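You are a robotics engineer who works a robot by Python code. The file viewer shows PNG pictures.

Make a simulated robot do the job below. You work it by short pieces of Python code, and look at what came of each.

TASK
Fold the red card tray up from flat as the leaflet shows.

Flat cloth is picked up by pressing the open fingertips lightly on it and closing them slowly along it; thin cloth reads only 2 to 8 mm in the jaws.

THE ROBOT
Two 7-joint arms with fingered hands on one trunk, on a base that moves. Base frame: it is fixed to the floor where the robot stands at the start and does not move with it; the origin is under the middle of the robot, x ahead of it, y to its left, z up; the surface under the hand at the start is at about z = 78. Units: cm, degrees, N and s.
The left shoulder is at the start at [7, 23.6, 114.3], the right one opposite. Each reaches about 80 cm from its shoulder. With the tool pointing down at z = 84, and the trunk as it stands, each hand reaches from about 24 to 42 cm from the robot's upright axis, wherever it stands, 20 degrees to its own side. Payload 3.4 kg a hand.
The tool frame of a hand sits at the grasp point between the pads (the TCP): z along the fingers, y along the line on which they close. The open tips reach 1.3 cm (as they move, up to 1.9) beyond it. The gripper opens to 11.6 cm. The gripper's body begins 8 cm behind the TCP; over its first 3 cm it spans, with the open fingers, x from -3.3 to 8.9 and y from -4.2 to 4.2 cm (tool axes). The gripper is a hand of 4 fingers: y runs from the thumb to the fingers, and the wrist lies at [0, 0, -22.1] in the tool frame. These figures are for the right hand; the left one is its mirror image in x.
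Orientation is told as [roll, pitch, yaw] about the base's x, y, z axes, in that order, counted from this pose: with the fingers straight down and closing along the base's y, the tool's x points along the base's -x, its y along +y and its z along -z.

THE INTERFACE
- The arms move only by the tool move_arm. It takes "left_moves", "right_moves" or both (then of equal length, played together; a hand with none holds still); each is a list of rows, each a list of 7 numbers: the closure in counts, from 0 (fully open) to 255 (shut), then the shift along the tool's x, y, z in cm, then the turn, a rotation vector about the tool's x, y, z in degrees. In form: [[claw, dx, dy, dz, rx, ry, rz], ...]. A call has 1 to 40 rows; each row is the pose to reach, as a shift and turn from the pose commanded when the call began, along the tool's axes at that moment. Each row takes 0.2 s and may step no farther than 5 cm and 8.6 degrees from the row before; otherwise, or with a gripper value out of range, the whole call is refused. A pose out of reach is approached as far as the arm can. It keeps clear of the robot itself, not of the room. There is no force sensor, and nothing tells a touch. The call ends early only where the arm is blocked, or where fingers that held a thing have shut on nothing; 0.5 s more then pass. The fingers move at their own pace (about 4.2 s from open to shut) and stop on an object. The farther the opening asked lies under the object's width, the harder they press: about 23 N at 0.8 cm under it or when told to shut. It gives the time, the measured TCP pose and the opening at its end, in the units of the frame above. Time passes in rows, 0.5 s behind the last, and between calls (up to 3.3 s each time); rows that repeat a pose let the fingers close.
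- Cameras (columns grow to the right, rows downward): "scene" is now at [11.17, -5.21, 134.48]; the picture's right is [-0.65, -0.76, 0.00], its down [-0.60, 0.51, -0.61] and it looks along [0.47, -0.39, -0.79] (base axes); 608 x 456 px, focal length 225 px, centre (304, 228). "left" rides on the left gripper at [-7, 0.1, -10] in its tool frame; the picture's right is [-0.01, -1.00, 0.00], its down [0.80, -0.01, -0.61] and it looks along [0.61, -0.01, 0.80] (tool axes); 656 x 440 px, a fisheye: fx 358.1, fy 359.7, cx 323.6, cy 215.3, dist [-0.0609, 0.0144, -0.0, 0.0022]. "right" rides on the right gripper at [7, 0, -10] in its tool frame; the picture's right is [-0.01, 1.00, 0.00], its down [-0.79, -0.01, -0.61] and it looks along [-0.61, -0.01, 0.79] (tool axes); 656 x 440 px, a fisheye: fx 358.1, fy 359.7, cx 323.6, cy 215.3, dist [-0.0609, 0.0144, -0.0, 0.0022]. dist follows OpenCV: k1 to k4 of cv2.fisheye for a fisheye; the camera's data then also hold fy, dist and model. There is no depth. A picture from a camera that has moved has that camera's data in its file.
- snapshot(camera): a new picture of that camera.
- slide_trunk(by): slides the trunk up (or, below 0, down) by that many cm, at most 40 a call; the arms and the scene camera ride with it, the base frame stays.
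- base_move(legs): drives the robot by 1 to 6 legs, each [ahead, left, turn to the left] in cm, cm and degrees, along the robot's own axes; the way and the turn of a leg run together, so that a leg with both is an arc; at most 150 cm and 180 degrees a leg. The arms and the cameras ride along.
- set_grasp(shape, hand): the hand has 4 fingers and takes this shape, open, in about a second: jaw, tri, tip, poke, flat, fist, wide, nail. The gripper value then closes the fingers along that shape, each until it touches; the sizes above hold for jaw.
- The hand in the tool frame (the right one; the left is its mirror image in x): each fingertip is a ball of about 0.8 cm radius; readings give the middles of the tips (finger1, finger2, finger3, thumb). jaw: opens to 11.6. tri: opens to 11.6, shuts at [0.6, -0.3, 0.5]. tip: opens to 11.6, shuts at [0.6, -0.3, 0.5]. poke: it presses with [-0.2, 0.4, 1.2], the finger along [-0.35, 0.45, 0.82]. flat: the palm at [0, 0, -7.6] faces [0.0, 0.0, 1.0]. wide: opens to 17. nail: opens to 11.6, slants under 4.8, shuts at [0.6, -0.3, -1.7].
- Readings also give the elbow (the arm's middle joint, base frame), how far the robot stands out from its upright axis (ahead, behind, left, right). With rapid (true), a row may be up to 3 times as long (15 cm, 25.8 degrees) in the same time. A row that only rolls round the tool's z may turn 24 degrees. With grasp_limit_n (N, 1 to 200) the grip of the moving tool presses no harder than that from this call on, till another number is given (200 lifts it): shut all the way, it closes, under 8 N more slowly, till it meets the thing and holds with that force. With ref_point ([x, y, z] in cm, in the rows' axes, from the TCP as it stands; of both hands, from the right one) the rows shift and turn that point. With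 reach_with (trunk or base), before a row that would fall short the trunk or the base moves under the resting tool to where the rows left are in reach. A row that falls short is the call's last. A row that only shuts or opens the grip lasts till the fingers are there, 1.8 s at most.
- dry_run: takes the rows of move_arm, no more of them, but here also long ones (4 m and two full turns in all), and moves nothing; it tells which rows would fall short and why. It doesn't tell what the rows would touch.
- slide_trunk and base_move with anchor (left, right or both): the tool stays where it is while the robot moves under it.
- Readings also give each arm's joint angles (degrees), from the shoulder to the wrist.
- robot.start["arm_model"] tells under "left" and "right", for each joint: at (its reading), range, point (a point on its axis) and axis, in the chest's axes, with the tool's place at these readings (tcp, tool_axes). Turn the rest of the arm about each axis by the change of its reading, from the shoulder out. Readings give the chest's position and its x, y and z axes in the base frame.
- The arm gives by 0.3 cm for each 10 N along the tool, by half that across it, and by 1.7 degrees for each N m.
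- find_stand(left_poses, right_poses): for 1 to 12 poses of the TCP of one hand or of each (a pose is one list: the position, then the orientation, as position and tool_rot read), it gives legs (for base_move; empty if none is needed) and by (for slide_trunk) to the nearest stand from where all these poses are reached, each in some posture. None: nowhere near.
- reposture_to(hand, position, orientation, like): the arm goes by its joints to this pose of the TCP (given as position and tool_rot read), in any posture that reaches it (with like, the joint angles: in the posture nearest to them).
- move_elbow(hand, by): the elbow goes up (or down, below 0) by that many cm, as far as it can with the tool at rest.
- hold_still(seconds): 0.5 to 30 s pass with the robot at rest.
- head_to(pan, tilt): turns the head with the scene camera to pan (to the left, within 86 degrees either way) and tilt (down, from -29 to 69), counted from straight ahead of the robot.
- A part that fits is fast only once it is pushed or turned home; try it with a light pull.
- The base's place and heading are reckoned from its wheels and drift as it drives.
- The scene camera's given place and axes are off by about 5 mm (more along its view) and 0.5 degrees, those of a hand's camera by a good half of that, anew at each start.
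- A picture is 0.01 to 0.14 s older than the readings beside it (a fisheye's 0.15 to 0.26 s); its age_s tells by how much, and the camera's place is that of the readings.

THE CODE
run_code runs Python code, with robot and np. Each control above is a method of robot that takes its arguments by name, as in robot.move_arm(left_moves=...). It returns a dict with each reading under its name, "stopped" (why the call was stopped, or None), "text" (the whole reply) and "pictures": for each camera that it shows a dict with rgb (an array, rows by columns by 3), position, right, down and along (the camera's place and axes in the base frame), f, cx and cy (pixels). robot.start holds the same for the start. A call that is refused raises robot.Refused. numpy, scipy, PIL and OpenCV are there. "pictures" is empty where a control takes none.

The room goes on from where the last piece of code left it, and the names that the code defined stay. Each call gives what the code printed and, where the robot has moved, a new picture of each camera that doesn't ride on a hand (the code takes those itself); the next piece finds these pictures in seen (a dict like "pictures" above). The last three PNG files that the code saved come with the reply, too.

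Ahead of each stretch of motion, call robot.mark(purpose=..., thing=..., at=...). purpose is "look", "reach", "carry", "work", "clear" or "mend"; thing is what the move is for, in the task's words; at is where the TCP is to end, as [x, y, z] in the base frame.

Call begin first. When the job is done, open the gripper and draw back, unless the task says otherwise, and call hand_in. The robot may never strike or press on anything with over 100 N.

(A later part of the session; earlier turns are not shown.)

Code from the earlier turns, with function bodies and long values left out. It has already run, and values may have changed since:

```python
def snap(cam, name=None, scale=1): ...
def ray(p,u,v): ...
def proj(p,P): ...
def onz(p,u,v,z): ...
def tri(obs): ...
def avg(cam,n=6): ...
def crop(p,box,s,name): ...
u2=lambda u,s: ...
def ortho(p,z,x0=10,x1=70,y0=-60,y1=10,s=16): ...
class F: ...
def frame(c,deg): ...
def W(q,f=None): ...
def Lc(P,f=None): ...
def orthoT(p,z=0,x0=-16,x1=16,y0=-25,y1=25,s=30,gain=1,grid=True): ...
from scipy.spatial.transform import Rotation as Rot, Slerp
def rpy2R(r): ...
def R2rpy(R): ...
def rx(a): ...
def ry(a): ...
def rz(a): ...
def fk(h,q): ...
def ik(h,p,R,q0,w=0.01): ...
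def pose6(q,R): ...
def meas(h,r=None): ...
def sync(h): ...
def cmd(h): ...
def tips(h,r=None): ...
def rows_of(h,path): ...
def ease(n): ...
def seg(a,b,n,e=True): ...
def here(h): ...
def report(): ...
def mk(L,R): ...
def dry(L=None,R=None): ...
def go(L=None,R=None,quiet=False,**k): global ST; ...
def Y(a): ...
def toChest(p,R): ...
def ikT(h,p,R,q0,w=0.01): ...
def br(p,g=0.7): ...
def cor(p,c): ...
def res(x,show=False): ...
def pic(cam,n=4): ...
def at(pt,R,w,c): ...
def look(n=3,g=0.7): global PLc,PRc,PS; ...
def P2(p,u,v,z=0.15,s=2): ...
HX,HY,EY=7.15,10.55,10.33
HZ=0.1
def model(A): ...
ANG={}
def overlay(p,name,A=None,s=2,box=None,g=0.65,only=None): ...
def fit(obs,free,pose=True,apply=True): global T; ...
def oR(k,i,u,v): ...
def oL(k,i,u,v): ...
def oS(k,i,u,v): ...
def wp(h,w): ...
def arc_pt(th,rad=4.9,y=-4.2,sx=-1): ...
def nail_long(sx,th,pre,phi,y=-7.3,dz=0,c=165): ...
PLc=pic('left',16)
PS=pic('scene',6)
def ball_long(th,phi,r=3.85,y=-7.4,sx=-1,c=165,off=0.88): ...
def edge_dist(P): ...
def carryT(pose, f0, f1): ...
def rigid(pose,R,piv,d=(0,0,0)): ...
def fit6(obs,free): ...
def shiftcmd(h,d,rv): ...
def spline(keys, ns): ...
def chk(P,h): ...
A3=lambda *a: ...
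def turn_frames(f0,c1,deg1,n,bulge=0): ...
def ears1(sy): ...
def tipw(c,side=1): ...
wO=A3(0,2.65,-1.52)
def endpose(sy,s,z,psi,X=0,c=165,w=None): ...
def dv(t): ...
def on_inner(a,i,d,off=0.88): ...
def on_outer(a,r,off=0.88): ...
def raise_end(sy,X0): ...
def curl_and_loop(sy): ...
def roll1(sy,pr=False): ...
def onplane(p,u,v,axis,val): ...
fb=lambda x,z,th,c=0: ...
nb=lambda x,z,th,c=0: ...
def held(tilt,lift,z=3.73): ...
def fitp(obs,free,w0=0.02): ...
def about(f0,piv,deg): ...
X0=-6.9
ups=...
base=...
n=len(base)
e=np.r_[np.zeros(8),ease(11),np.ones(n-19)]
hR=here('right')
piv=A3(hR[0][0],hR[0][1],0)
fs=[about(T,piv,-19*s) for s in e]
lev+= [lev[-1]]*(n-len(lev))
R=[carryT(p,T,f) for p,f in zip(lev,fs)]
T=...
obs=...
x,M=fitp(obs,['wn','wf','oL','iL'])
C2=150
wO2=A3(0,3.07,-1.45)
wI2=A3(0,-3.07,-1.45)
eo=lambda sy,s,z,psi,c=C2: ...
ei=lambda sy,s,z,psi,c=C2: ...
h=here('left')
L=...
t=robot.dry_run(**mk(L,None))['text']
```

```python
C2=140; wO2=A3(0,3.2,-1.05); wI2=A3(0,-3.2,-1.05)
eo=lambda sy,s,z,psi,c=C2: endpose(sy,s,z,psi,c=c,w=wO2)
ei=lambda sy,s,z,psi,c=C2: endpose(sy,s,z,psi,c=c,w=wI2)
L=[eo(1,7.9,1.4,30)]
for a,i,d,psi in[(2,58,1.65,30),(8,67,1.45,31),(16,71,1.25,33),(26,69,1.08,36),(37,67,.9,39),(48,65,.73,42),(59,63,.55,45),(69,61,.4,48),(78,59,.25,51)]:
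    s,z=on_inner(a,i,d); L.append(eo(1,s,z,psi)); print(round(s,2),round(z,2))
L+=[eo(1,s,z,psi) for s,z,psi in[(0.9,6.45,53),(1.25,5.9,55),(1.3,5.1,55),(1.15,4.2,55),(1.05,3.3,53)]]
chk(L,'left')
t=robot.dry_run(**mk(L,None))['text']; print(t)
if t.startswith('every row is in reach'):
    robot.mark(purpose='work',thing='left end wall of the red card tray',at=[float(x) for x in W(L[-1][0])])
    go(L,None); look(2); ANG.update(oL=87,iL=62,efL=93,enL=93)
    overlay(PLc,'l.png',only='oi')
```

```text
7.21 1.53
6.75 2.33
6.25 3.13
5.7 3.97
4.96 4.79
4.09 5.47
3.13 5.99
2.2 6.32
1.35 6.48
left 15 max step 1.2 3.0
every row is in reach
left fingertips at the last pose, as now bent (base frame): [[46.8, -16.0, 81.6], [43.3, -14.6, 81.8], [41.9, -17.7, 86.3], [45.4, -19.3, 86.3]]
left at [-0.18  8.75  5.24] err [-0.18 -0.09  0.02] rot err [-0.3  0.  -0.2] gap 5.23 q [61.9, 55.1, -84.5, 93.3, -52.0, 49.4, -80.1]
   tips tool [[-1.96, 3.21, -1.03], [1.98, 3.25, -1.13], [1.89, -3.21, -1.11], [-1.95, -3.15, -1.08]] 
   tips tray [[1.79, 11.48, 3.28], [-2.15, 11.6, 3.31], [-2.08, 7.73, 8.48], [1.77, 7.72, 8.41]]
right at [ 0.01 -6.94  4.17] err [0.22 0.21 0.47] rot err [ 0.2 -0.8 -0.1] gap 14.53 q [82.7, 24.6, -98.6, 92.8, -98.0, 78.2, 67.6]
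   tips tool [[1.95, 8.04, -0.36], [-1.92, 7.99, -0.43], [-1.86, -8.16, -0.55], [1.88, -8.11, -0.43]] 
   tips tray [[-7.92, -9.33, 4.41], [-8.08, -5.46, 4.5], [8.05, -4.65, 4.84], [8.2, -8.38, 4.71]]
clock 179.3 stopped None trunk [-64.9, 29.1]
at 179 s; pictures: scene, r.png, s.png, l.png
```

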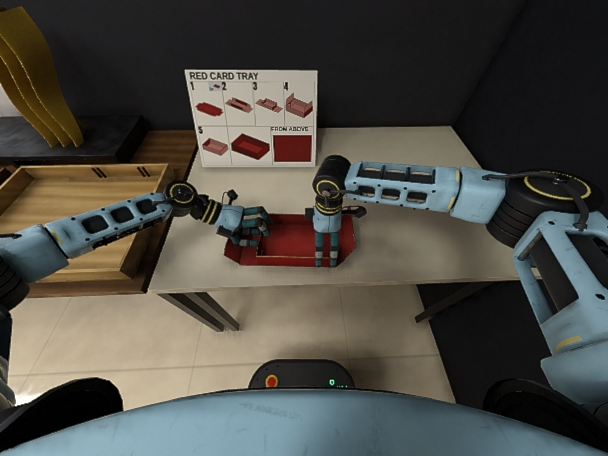

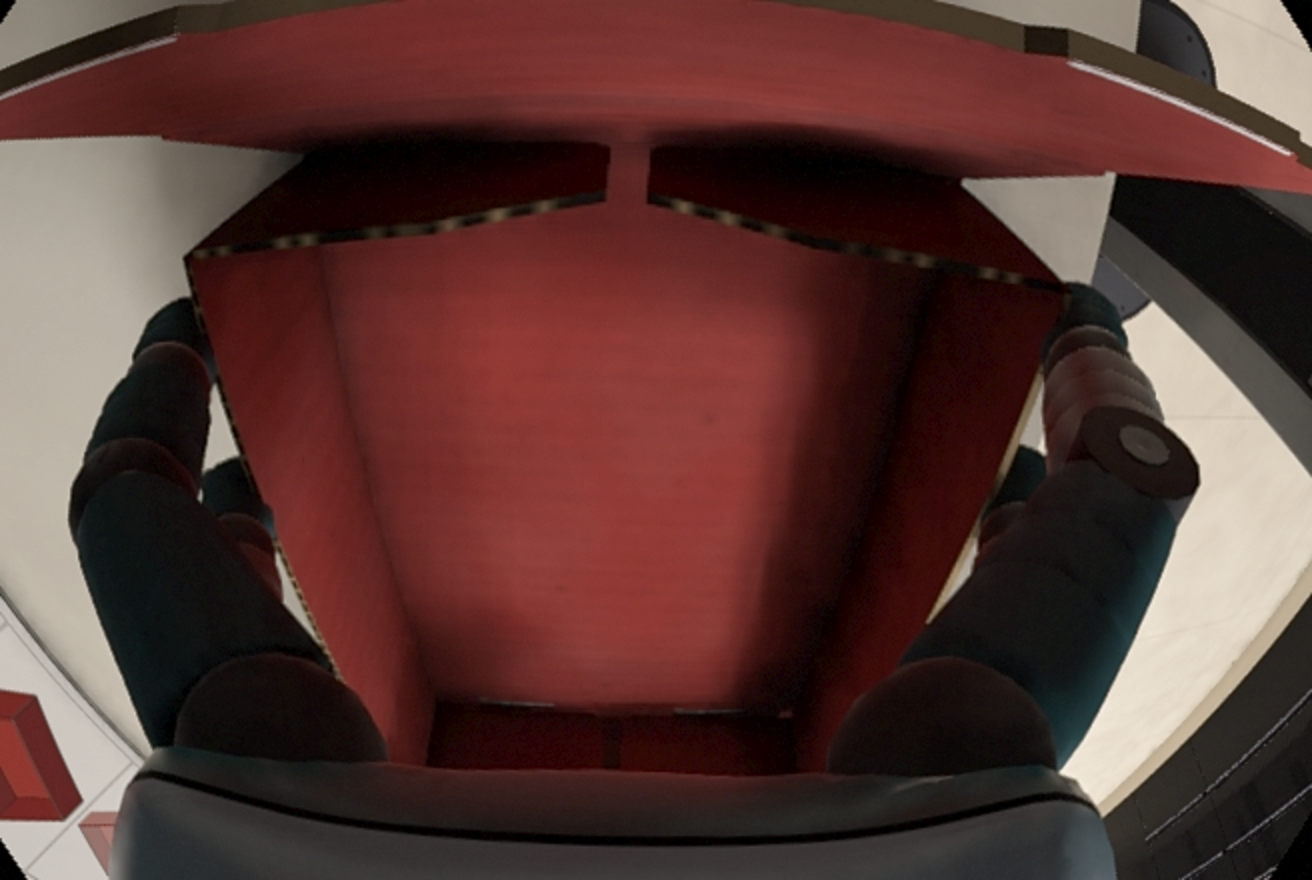

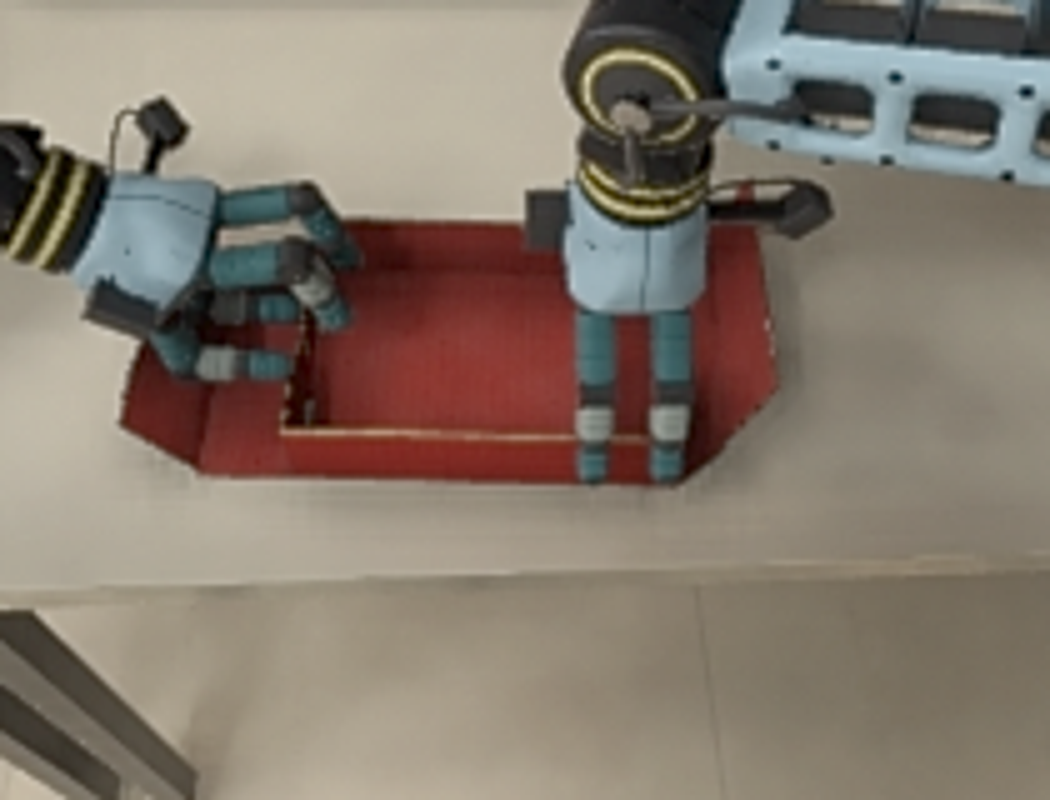

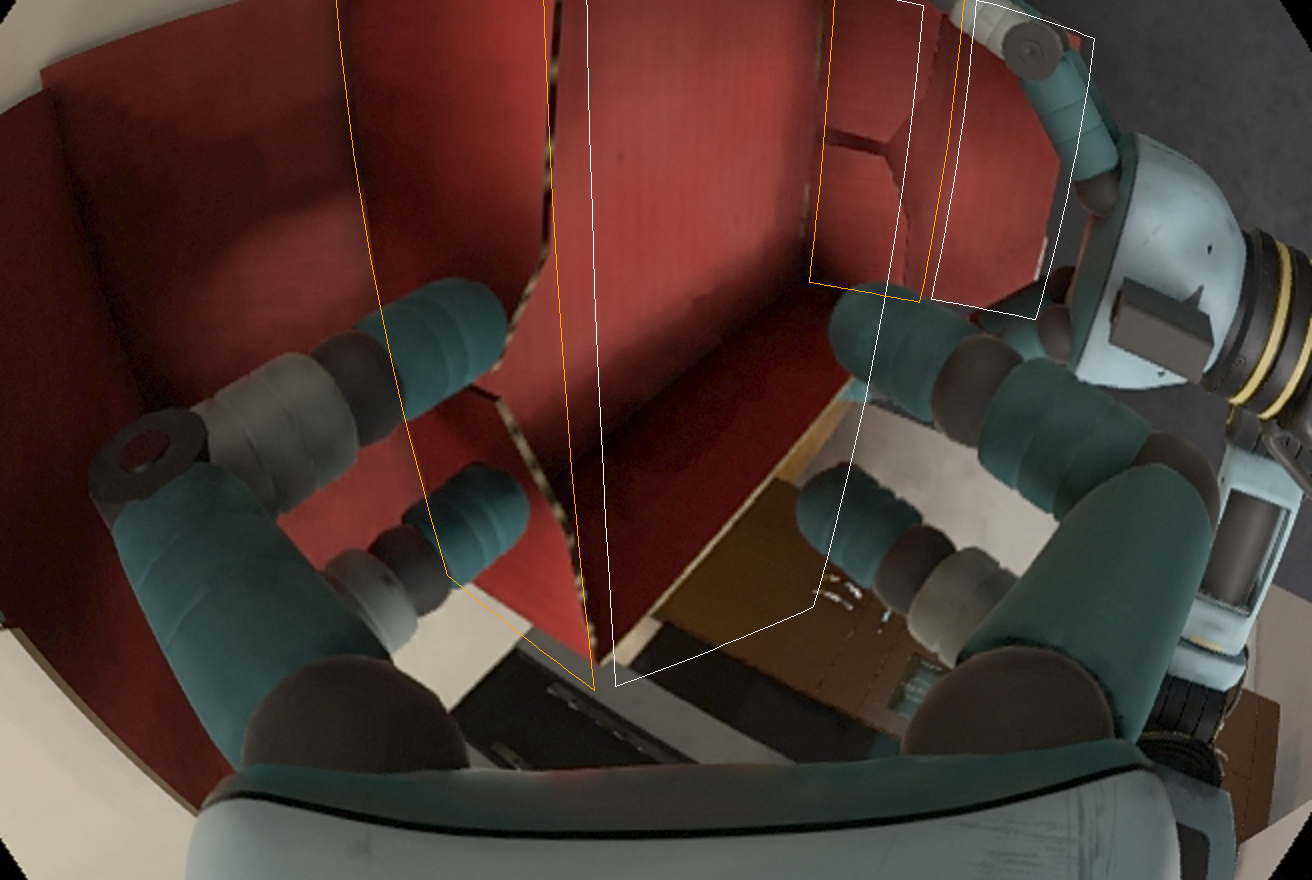

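```python
wP=A3(0,0,-1.6)
ep=lambda sy,s,z,psi,c: endpose(sy,s,z,psi,c=c,w=wP)
s0,z0=on_inner(2,57,3.2,0); print(s0,z0)
L=spline([here('left'),eo(1,2.0,5.6,46),ep(1,5.0,8.2,35,165),ep(1,8.3,6.4,29,185),ep(1,8.05,4.3,28,205),ep(1,s0,z0,28,225)],[3,3,3,2,2])
L+=[ep(1,s0,z0,28,255)]
chk(L,'left')
for p in L: print(np.round((p[0]+p[1]@tipw(p[2]))[1:]-[HY,0],1),end=' ')
t=robot.dry_run(**mk(L,None))['text']; print(t)
if t.startswith('every row is in reach'):
    robot.mark(purpose='mend',thing='left end flap of the red card tray',at=[float(x) for x in W(L[-1][0])])
    go(L,None,grasp_limit_n=14); look(2); ANG.update(oL=2,iL=57)
    overlay(PLc,'l.png',only='oi')
```

```text
7.275768720432234 3.2781819265801166
left 14 max step 2.05 4.1
[1.4 4.1] [1.7 5. ] [2.1 5.6] [3.2 6.5] [5.3 6.6] [7.1 6.6] [8.3 6.7] [9.6 6.1] [10.2  5.3] [9.8 4.6] [9.6 3.5] [8.8 3.1] [8.5 2.8] [7.9 3.2] every row is in reach
left fingertips at the last pose, as now bent (base frame): [[50.1, -7.9, 79.3], [46.6, -6.5, 79.3], [44.5, -11.7, 82.3], [48.0, -13.1, 82.3]]
left at [-0.03 17.26  1.61] err [-0.03  0.19 -0.26] rot err [-0.1  0.1  0.1] gap 0.0 q [73.8, 58.1, -95.5, 96.1, -75.1, 56.2, -62.5]
   tips tool [[-1.86, 0.61, -1.84], [1.91, 0.61, -1.91], [1.93, -0.59, -1.83], [-1.9, -0.61, -1.89]] 
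   tips tray [[1.83, 18.67, 2.94], [-1.94, 18.7, 3.01], [-1.96, 17.6, 3.51], [1.87, 17.62, 3.56]]
right at [-0.07 -6.91  4.15] err [0.14 0.24 0.45] rot err [ 0.2 -0.8 -0.1] gap 14.53 q [82.7, 24.6, -98.6, 92.8, -98.0, 78.3, 67.6]
   tips tool [[1.95, 8.04, -0.36], [-1.92, 7.99, -0.43], [-1.86, -8.16, -0.55], [1.88, -8.11, -0.43]] 
   tips tray [[-8.0, -9.3, 4.39], [-8.16, -5.43, 4.48], [7.97, -4.62, 4.82], [8.12, -8.35, 4.69]]
clock 184.1 stopped None trunk [-64.9, 29.1]
at 184 s; pictures: scene, r.png, s.png, l.png
```

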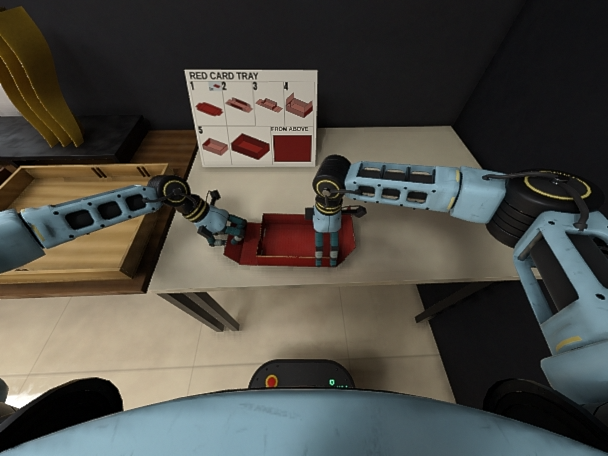

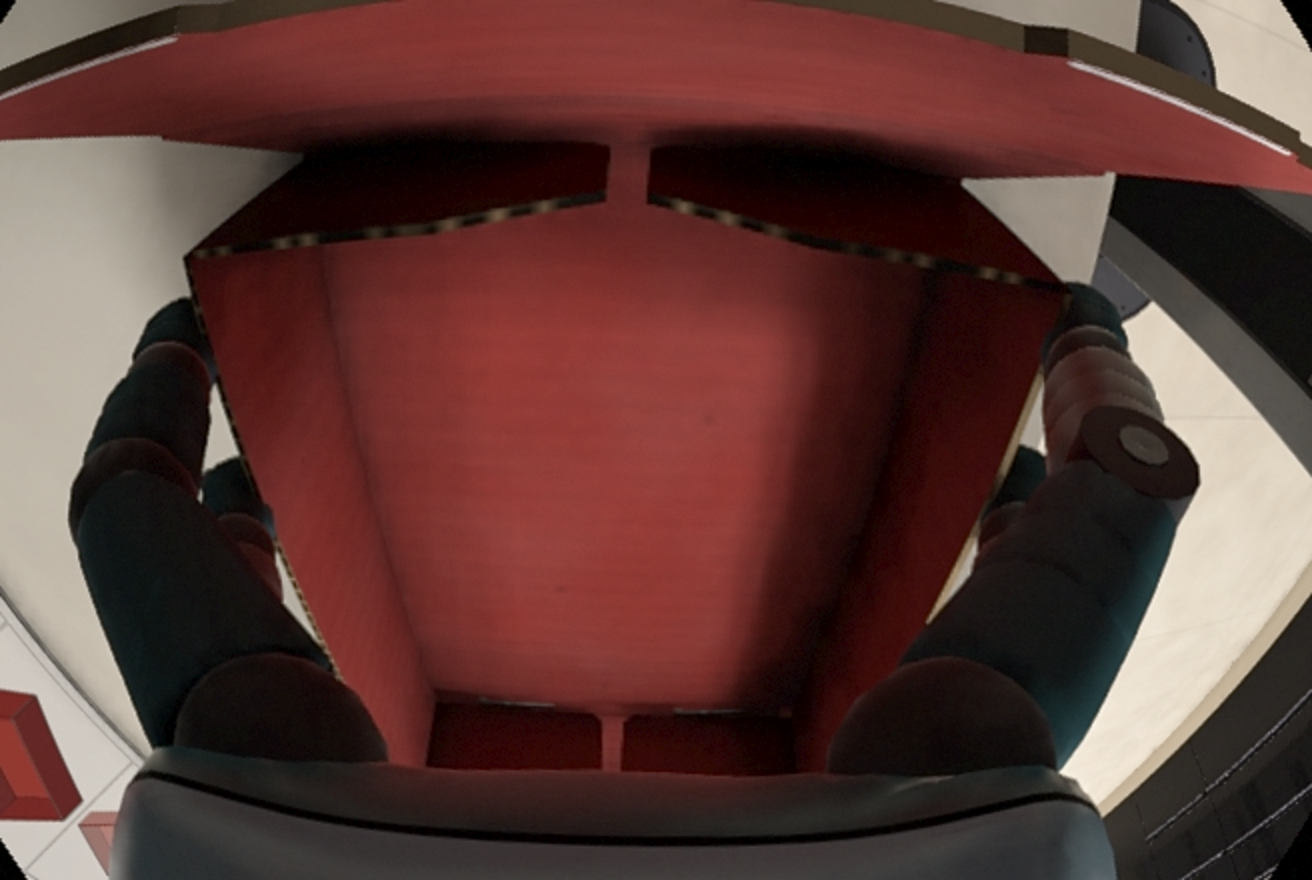

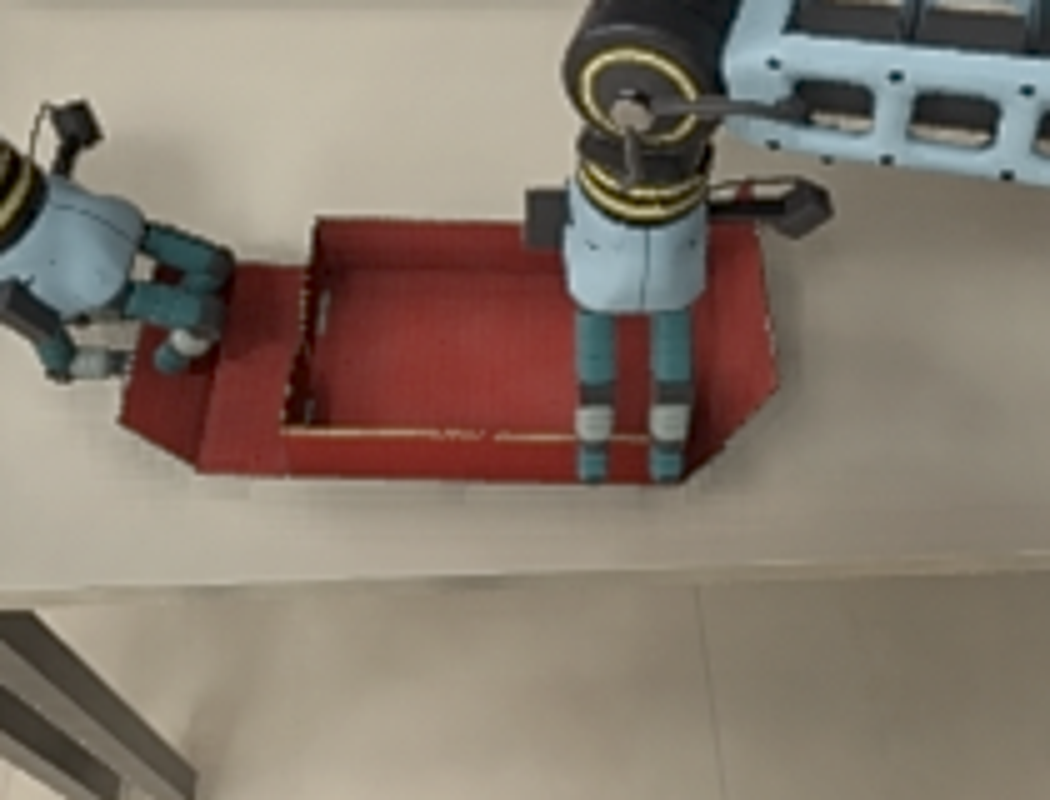

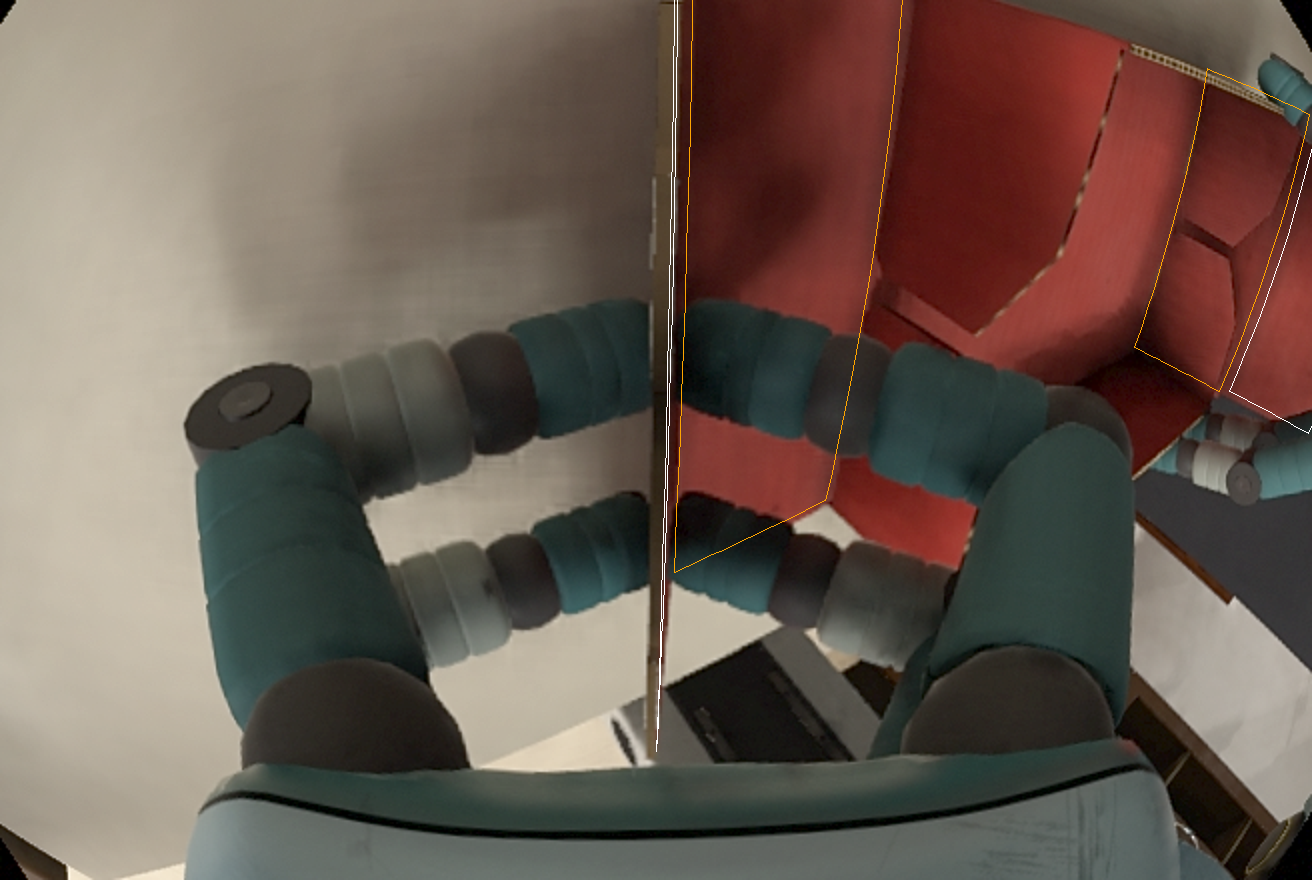

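```python
L=[]
for e in ease(13):
    a=2+88*e; b=57+(112-57)*e; s,z=on_inner(a,b-a,3.15,0); L.append(ep(1,s,z,28-42*e,255))
chk(L,'left')
t=robot.dry_run(**mk(L,None))['text']; print(t)
if t.startswith('every row is in reach'):
    robot.mark(purpose='work',thing='left end wall of the red card tray',at=[float(x) for x in W(L[-1][0])])
    go(L,None); look(2); ANG.update(oL=90,iL=22)
    overlay(PLc,'l.png',only='oi')
```

```text
left 13 max step 0.97 4.0
every row is in reach
left fingertips at the last pose, as now bent (base frame): [[46.0, -17.7, 87.1], [42.5, -16.3, 87.1], [42.1, -17.4, 86.8], [45.6, -18.8, 86.8]]
left at [-0.04  9.66  7.06] err [-0.04 -0.   -0.1 ] rot err [-0.1 -0.3  0.1] gap 0.0 q [92.0, 24.0, -105.5, 93.2, -94.5, 88.0, -21.3]
   tips tool [[-1.86, 0.61, -1.84], [1.91, 0.61, -1.91], [1.92, -0.6, -1.82], [-1.84, -0.67, -1.79]] 
   tips tray [[1.81, 9.81, 9.0], [-1.96, 9.79, 9.05], [-1.97, 8.64, 8.67], [1.79, 8.58, 8.65]]
right at [-0.07 -6.86  4.16] err [0.14 0.3  0.46] rot err [ 0.2 -0.8 -0.2] gap 14.53 q [82.8, 24.6, -98.5, 92.9, -97.9, 78.3, 67.7]
   tips tool [[1.95, 8.04, -0.36], [-1.92, 7.99, -0.43], [-1.95, -8.15, -0.54], [1.9, -8.08, -0.49]] 
   tips tray [[-8.0, -9.23, 4.4], [-8.16, -5.36, 4.49], [7.96, -4.49, 4.82], [8.09, -8.33, 4.76]]
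clock 187.2 stopped None trunk [-64.9, 29.1]
at 187 s; pictures: scene, r.png, s.png, l.png
```

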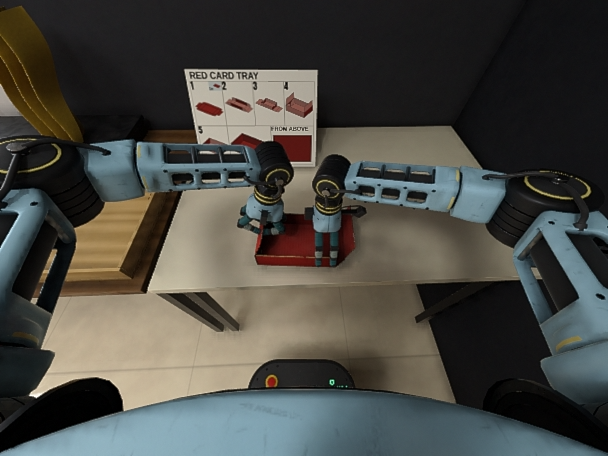

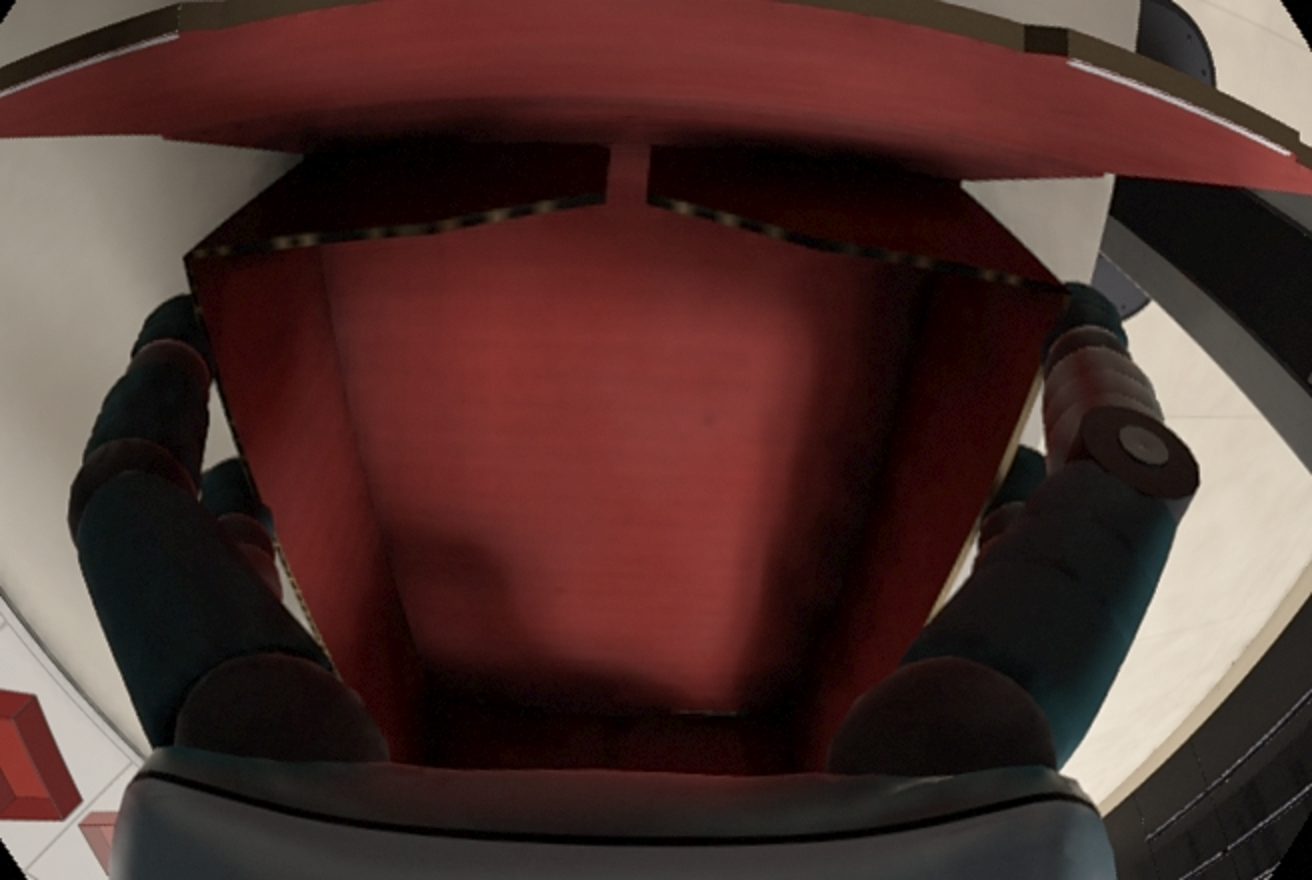

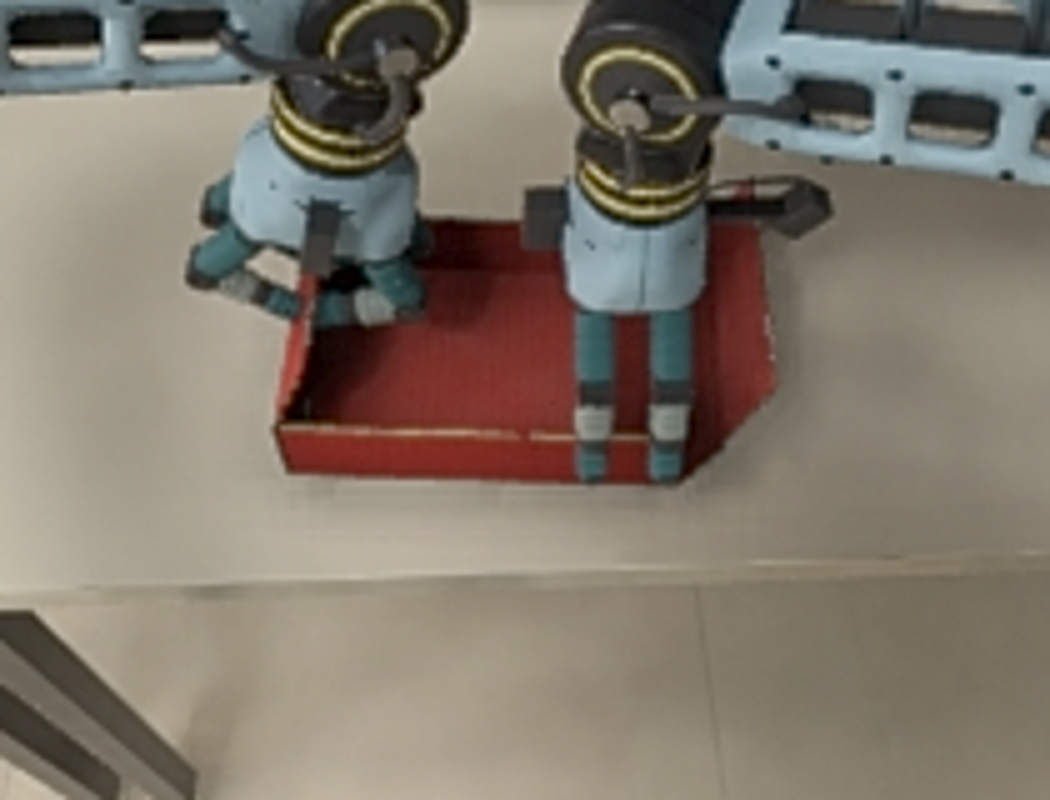

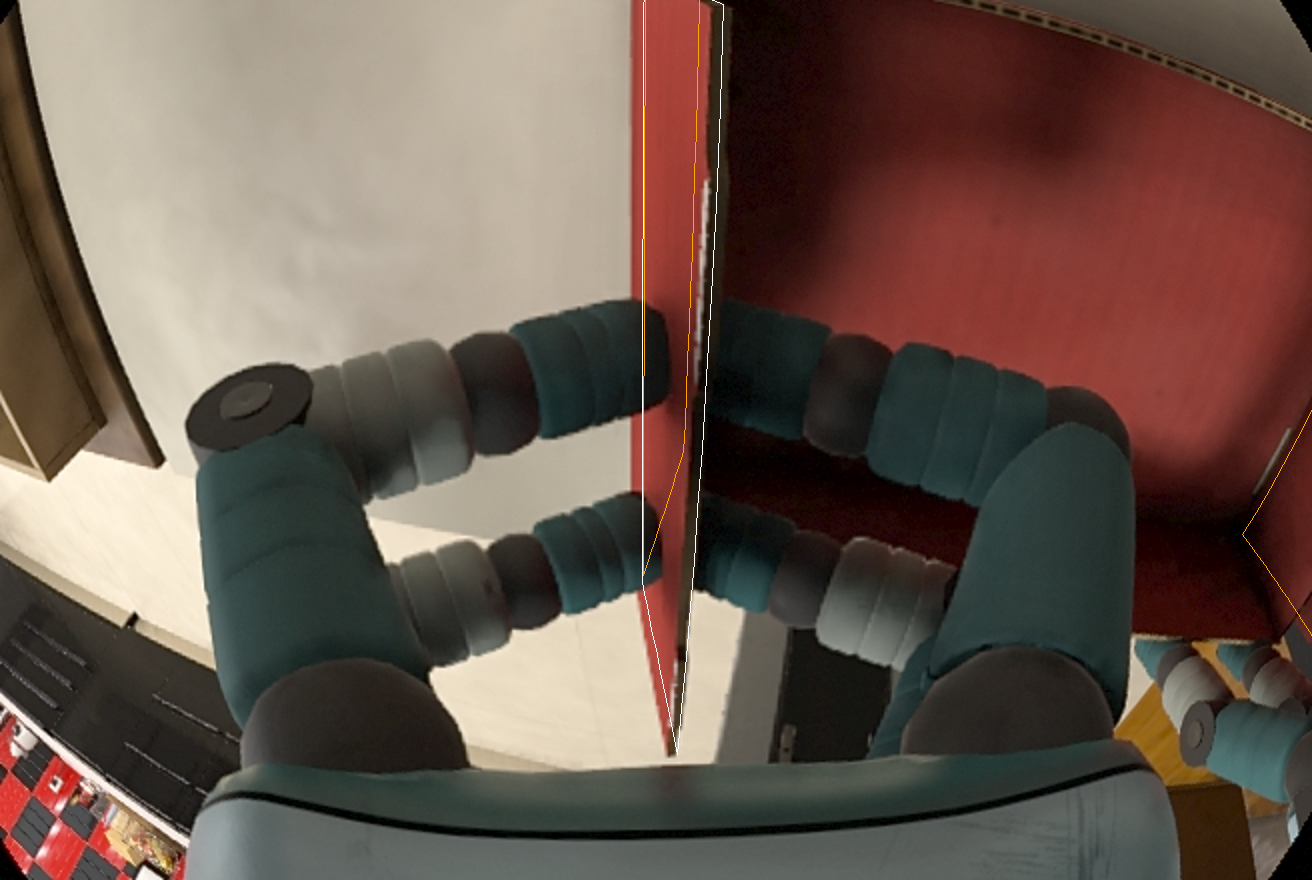

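```python
L=[]
for k,(s,z,psi) in enumerate([(-0.5,8.95,-12),(0.3,8.6,-6),(1.4,8.2,1),(2.7,7.8,8),(4.0,7.4,15),(5.0,7.4,22),(5.8,7.6,29),(7.0,7.5,36),(8.8,6.9,42),(10.5,5.9,47),(11.0,4.3,50),(10.8,3.1,50)]):
    hs=min(3.2,0.6+0.28*(k+0.5)); L.append(endpose(1,s,z,psi,c=C2,w=A3(0,hs,np.interp(hs,[.6,2.65,3.2],[-1.85,-1.6,-1.05]))))
chk(L,'left')
t=robot.dry_run(**mk(L,None))['text']; print(t)
if t.startswith('every row is in reach'):
    robot.mark(purpose='reach',thing='left inner wall of the red card tray',at=[float(x) for x in W(L[-1][0])])
    go(L,None); look(2); ANG.update(oL=44,iL=57)
    overlay(PLc,'l.png',only='oi')
```

```text
left 12 max step 1.86 7.0
every row is in reach
left fingertips at the last pose, as now bent (base frame): [[50.1, -8.0, 83.6], [46.6, -6.5, 83.6], [46.3, -7.3, 84.4], [49.7, -8.8, 84.5]]
left at [-0.09 18.58  4.8 ] err [-0.09  0.09 -0.08] rot err [ 0.   0.1 -0.2] gap 5.24 q [64.7, 63.5, -86.9, 87.9, -46.6, 58.6, -90.3]
   tips tool [[-1.88, 3.2, -1.11], [1.91, 3.24, -1.09], [1.89, -3.29, -0.99], [-1.86, -3.16, -1.08]] 
   tips tray [[1.8, 21.48, 3.06], [-1.99, 21.51, 3.02], [-1.98, 17.23, 7.96], [1.77, 17.37, 7.91]]
right at [-0.06 -6.82  4.03] err [0.15 0.33 0.33] rot err [ 0.2 -0.8 -0.2] gap 14.53 q [82.8, 24.6, -98.5, 92.8, -97.9, 78.4, 67.6]
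   tips tool [[1.95, 8.04, -0.36], [-1.92, 7.99, -0.43], [-1.95, -8.15, -0.54], [1.9, -8.08, -0.49]] 
   tips tray [[-7.99, -9.19, 4.27], [-8.15, -5.33, 4.36], [7.97, -4.45, 4.69], [8.1, -8.3, 4.63]]
clock 190.5 stopped None trunk [-64.9, 29.1]
at 191 s; pictures: scene, r.png, s.png, l.png
```

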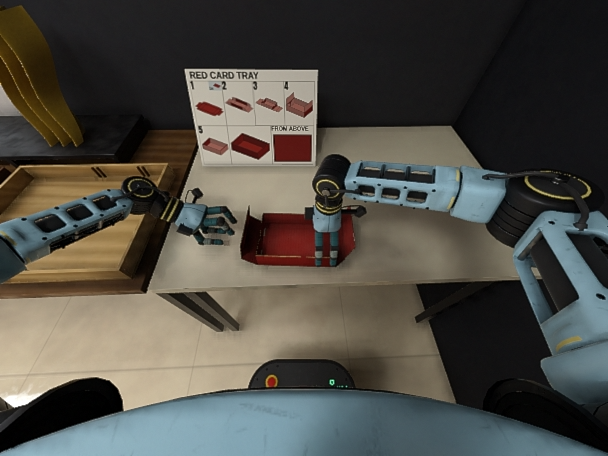

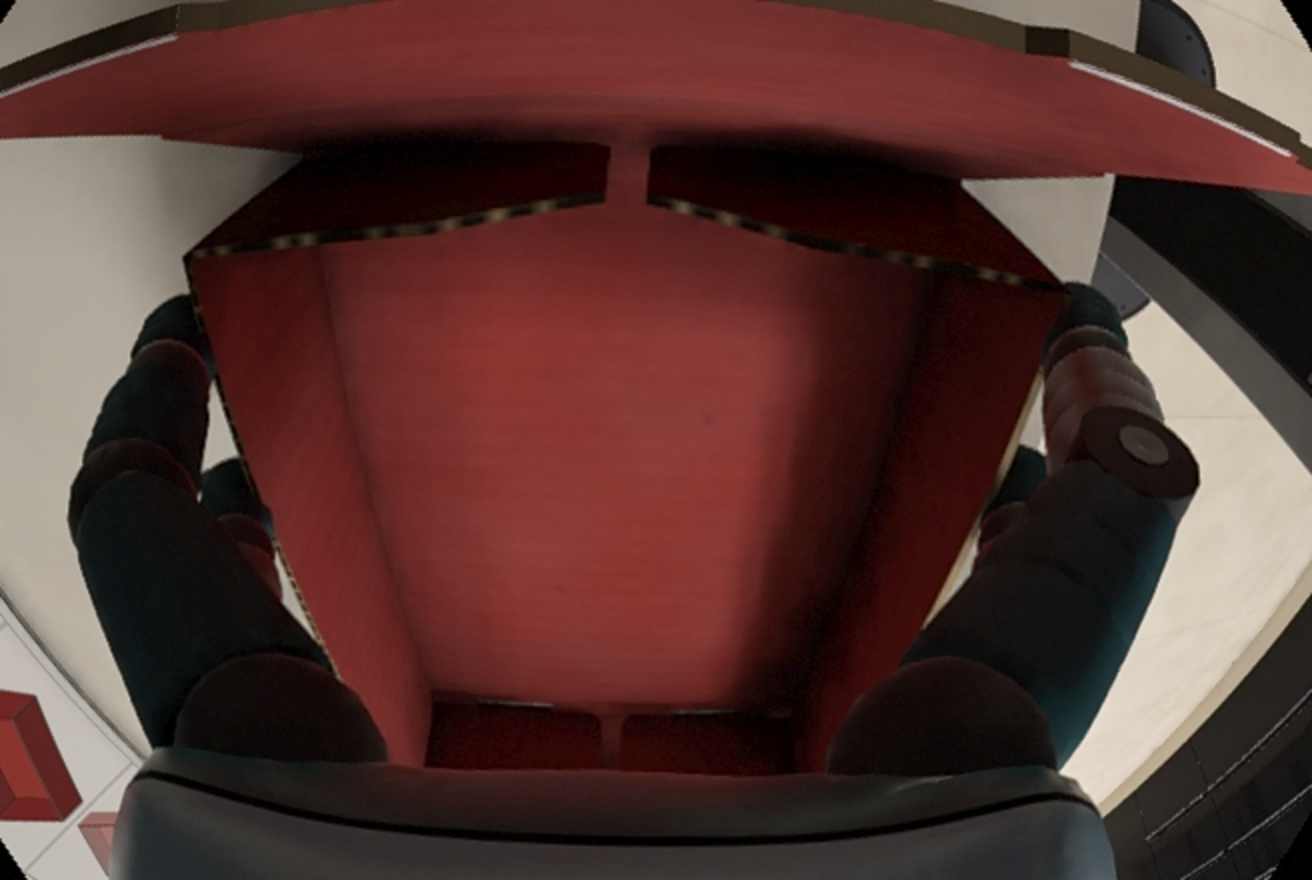

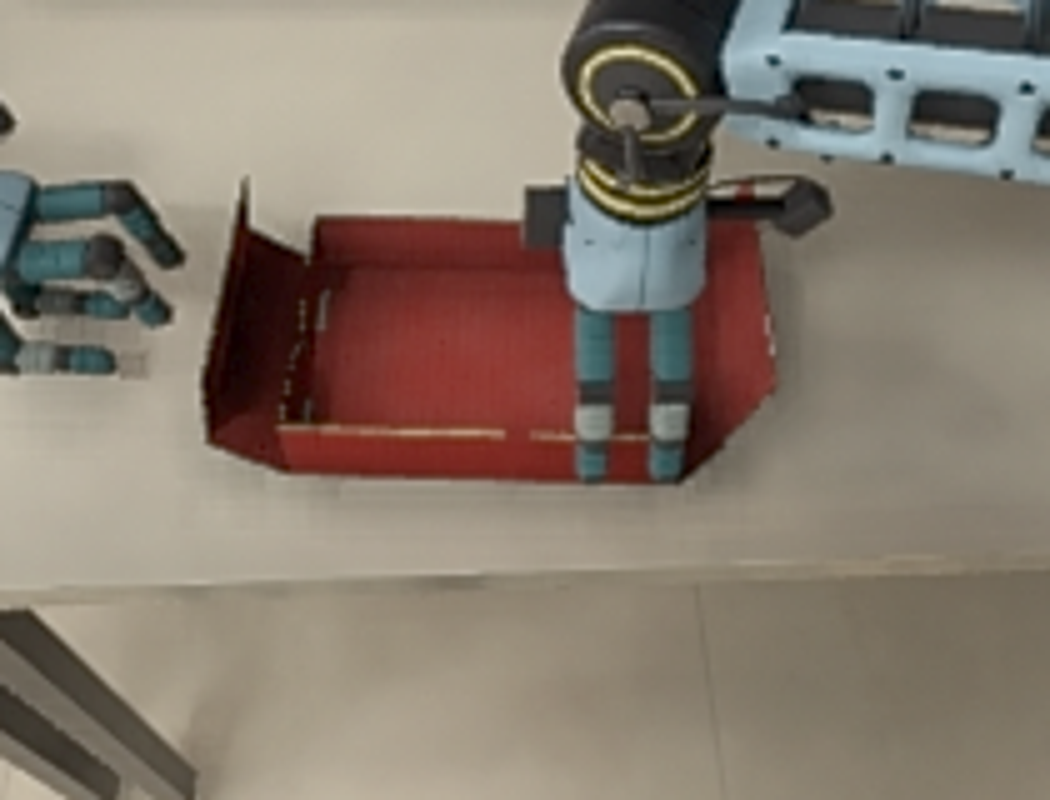

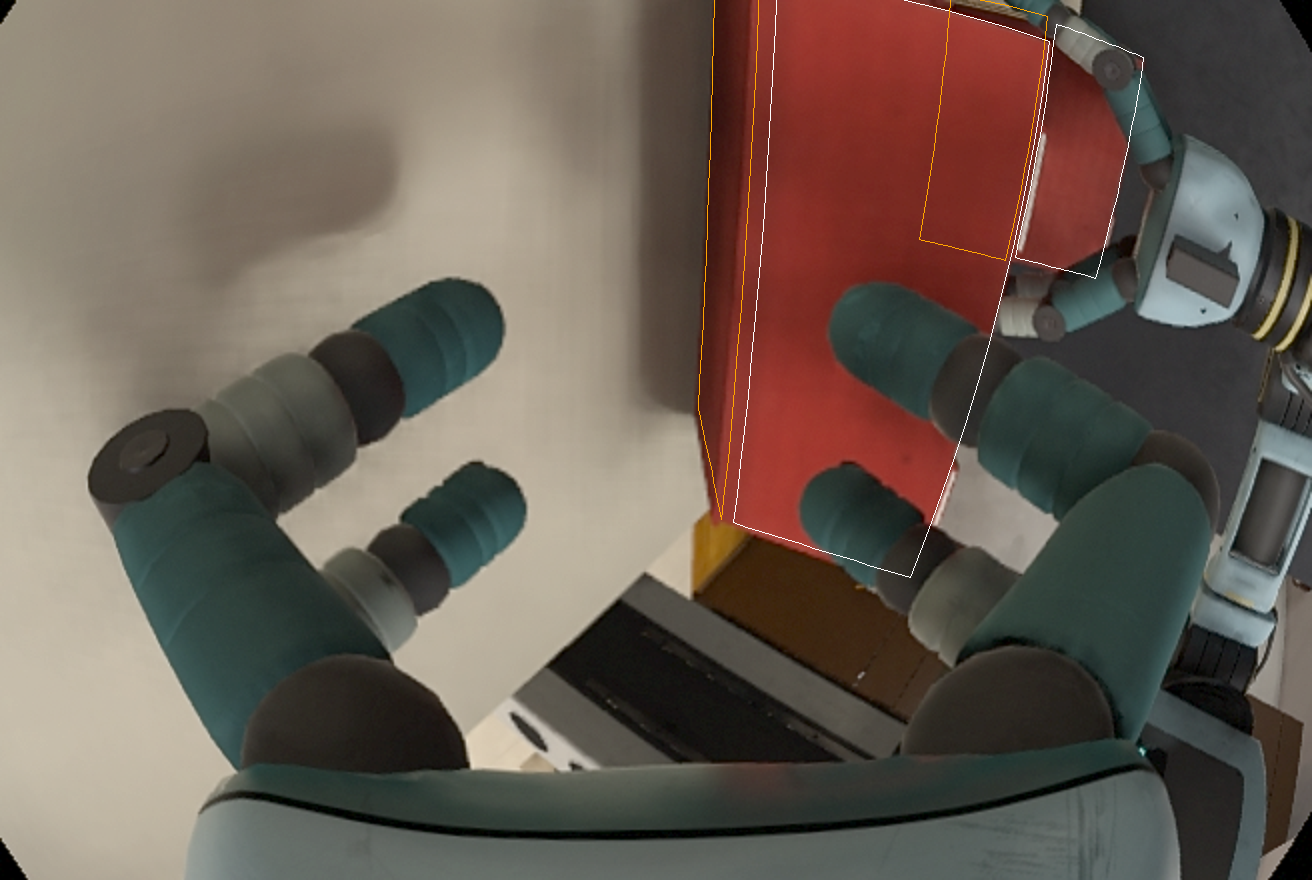

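```python
C3=170; HS3=2.53; wI3=A3(0,-HS3,-1.62); wO3=A3(0,HS3,-1.62)
from scipy.optimize import brentq
def both(sy,a,i,d,psimax=56,pr=False):
    I=on_inner(a,i,d); n=dv(a-90)
    f=lambda psi:(I+2*HS3*dv(-psi)-[0,HZ])@n-0.88
    psi=psimax if f(psimax)>0 else brentq(f,90-a,psimax)
    if pr: print(a,i,'I',I.round(2),'O',(I+2*HS3*dv(-psi)).round(2),'psi',round(psi,1))
    return endpose(sy,I[0],I[1],psi,c=C3,w=wI3)
L=[endpose(1,s,z,psi,c=C3,w=wI3) for s,z,psi in[(7.0,7.8,50),(6.1,7.8,51),(5.1,7.8,52)]]
L+=[both(1,a,i,d,pm,True) for a,i,d,pm in[(45,57,3.6,53),(52,62,3.6,54),(59,68,3.55,55),(66,74,3.5,55),(73,78,3.45,55),(80,82,3.4,55),(85,87,3.4,55),(88,95,3.4,55),(89,106,3.45,55),(89,117,3.55,55),(89,127,3.7,55)]]
chk(L,'left')
t=robot.dry_run(**mk(L,None))['text']; print(t)
```

```text
45 57 I [3.93 7.96] O [6.98 3.92] psi 53
52 62 I [2.6  8.34] O [5.58 4.25] psi 54
59 68 I [1.22 8.42] O [4.12 4.28] psi 55
66 74 I [-0.11  8.26] O [2.79 4.12] psi 55
73 78 I [-1.26  7.98] O [2.2  4.28] psi 46.9
80 82 I [-2.32  7.54] O [1.65 4.4 ] psi 38.4
85 87 I [-3.1   7.02] O [1.26 4.46] psi 30.3
88 95 I [-3.62  6.35] O [1.03 4.34] psi 23.4
89 106 I [-3.86  5.56] O [0.95 4.  ] psi 18.0
89 117 I [-3.91  4.8 ] O [0.94 3.34] psi 16.8
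89 127 I [-3.86  4.07] O [0.92 2.42] psi 19.0
left 14 max step 1.44 8.5
every row is in reach
left fingertips at the last pose, as now bent (base frame): [[46.9, -15.7, 79.6], [43.4, -14.3, 79.6], [41.0, -20.0, 81.7], [44.6, -21.3, 81.7]]
at 191 s; pictures: scene
```

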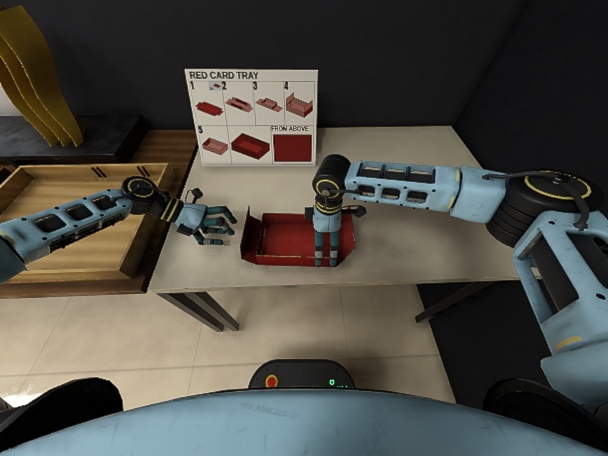

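```python
def resample(h,K,ds=1.1,da=5.5):
    Q=[here(h)]+K
    c=[max(np.linalg.norm(a[0]-b[0])/ds,np.degrees(Rot.from_matrix(a[1]@b[1].T).magnitude())/da,1e-3) for a,b in zip(Q,Q[1:])]
    t=np.r_[0,np.cumsum(c)]; n=int(np.ceil(t[-1])); tt=np.linspace(0,t[-1],n+1)[1:]
    sl=Slerp(t,Rot.from_matrix([q[1] for q in Q])); Pp=np.array([q[0] for q in Q])
    return [(np.array([np.interp(x,t,Pp[:,j]) for j in range(3)]),sl(min(x,t[-1])).as_matrix(),Q[min(int(np.searchsorted(t,x)),len(Q)-1)][2]) for x in tt]
L=resample('left',L); chk(L,'left')
robot.mark(purpose='work',thing='left inner wall of the red card tray',at=[float(x) for x in W(L[-1][0])])
go(L,None); look(2); ANG.update(oL=89,iL=127)
overlay(PLc,'l.png',only='oi')
```

```text
left 16 max step 1.06 5.3
left at [0.06 8.66 1.74] err [0.06 0.11 0.03] rot err [0.1 0.  0.1] gap 3.8 q [83.6, 41.9, -105.7, 97.6, -85.3, 55.7, -39.1]
   tips tool [[-1.9, 2.64, -1.6], [1.91, 2.64, -1.6], [1.97, -2.55, -1.65], [-1.92, -2.59, -1.64]] 
   tips tray [[1.95, 11.68, 2.4], [-1.86, 11.68, 2.4], [-1.91, 6.78, 4.13], [1.98, 6.75, 4.13]]
right at [-0.07 -6.84  4.03] err [0.14 0.32 0.33] rot err [ 0.2 -0.7 -0.1] gap 14.53 q [82.7, 24.5, -98.6, 92.8, -97.9, 78.3, 67.6]
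   tips tool [[1.95, 8.04, -0.36], [-1.92, 7.99, -0.43], [-1.95, -8.15, -0.54], [1.9, -8.08, -0.49]] 
   tips tray [[-8.0, -9.22, 4.28], [-8.16, -5.35, 4.37], [7.96, -4.45, 4.68], [8.1, -8.3, 4.61]]
clock 194.3 stopped None trunk [-64.9, 29.1]
at 194 s; pictures: scene, r.png, s.png, l.png
```

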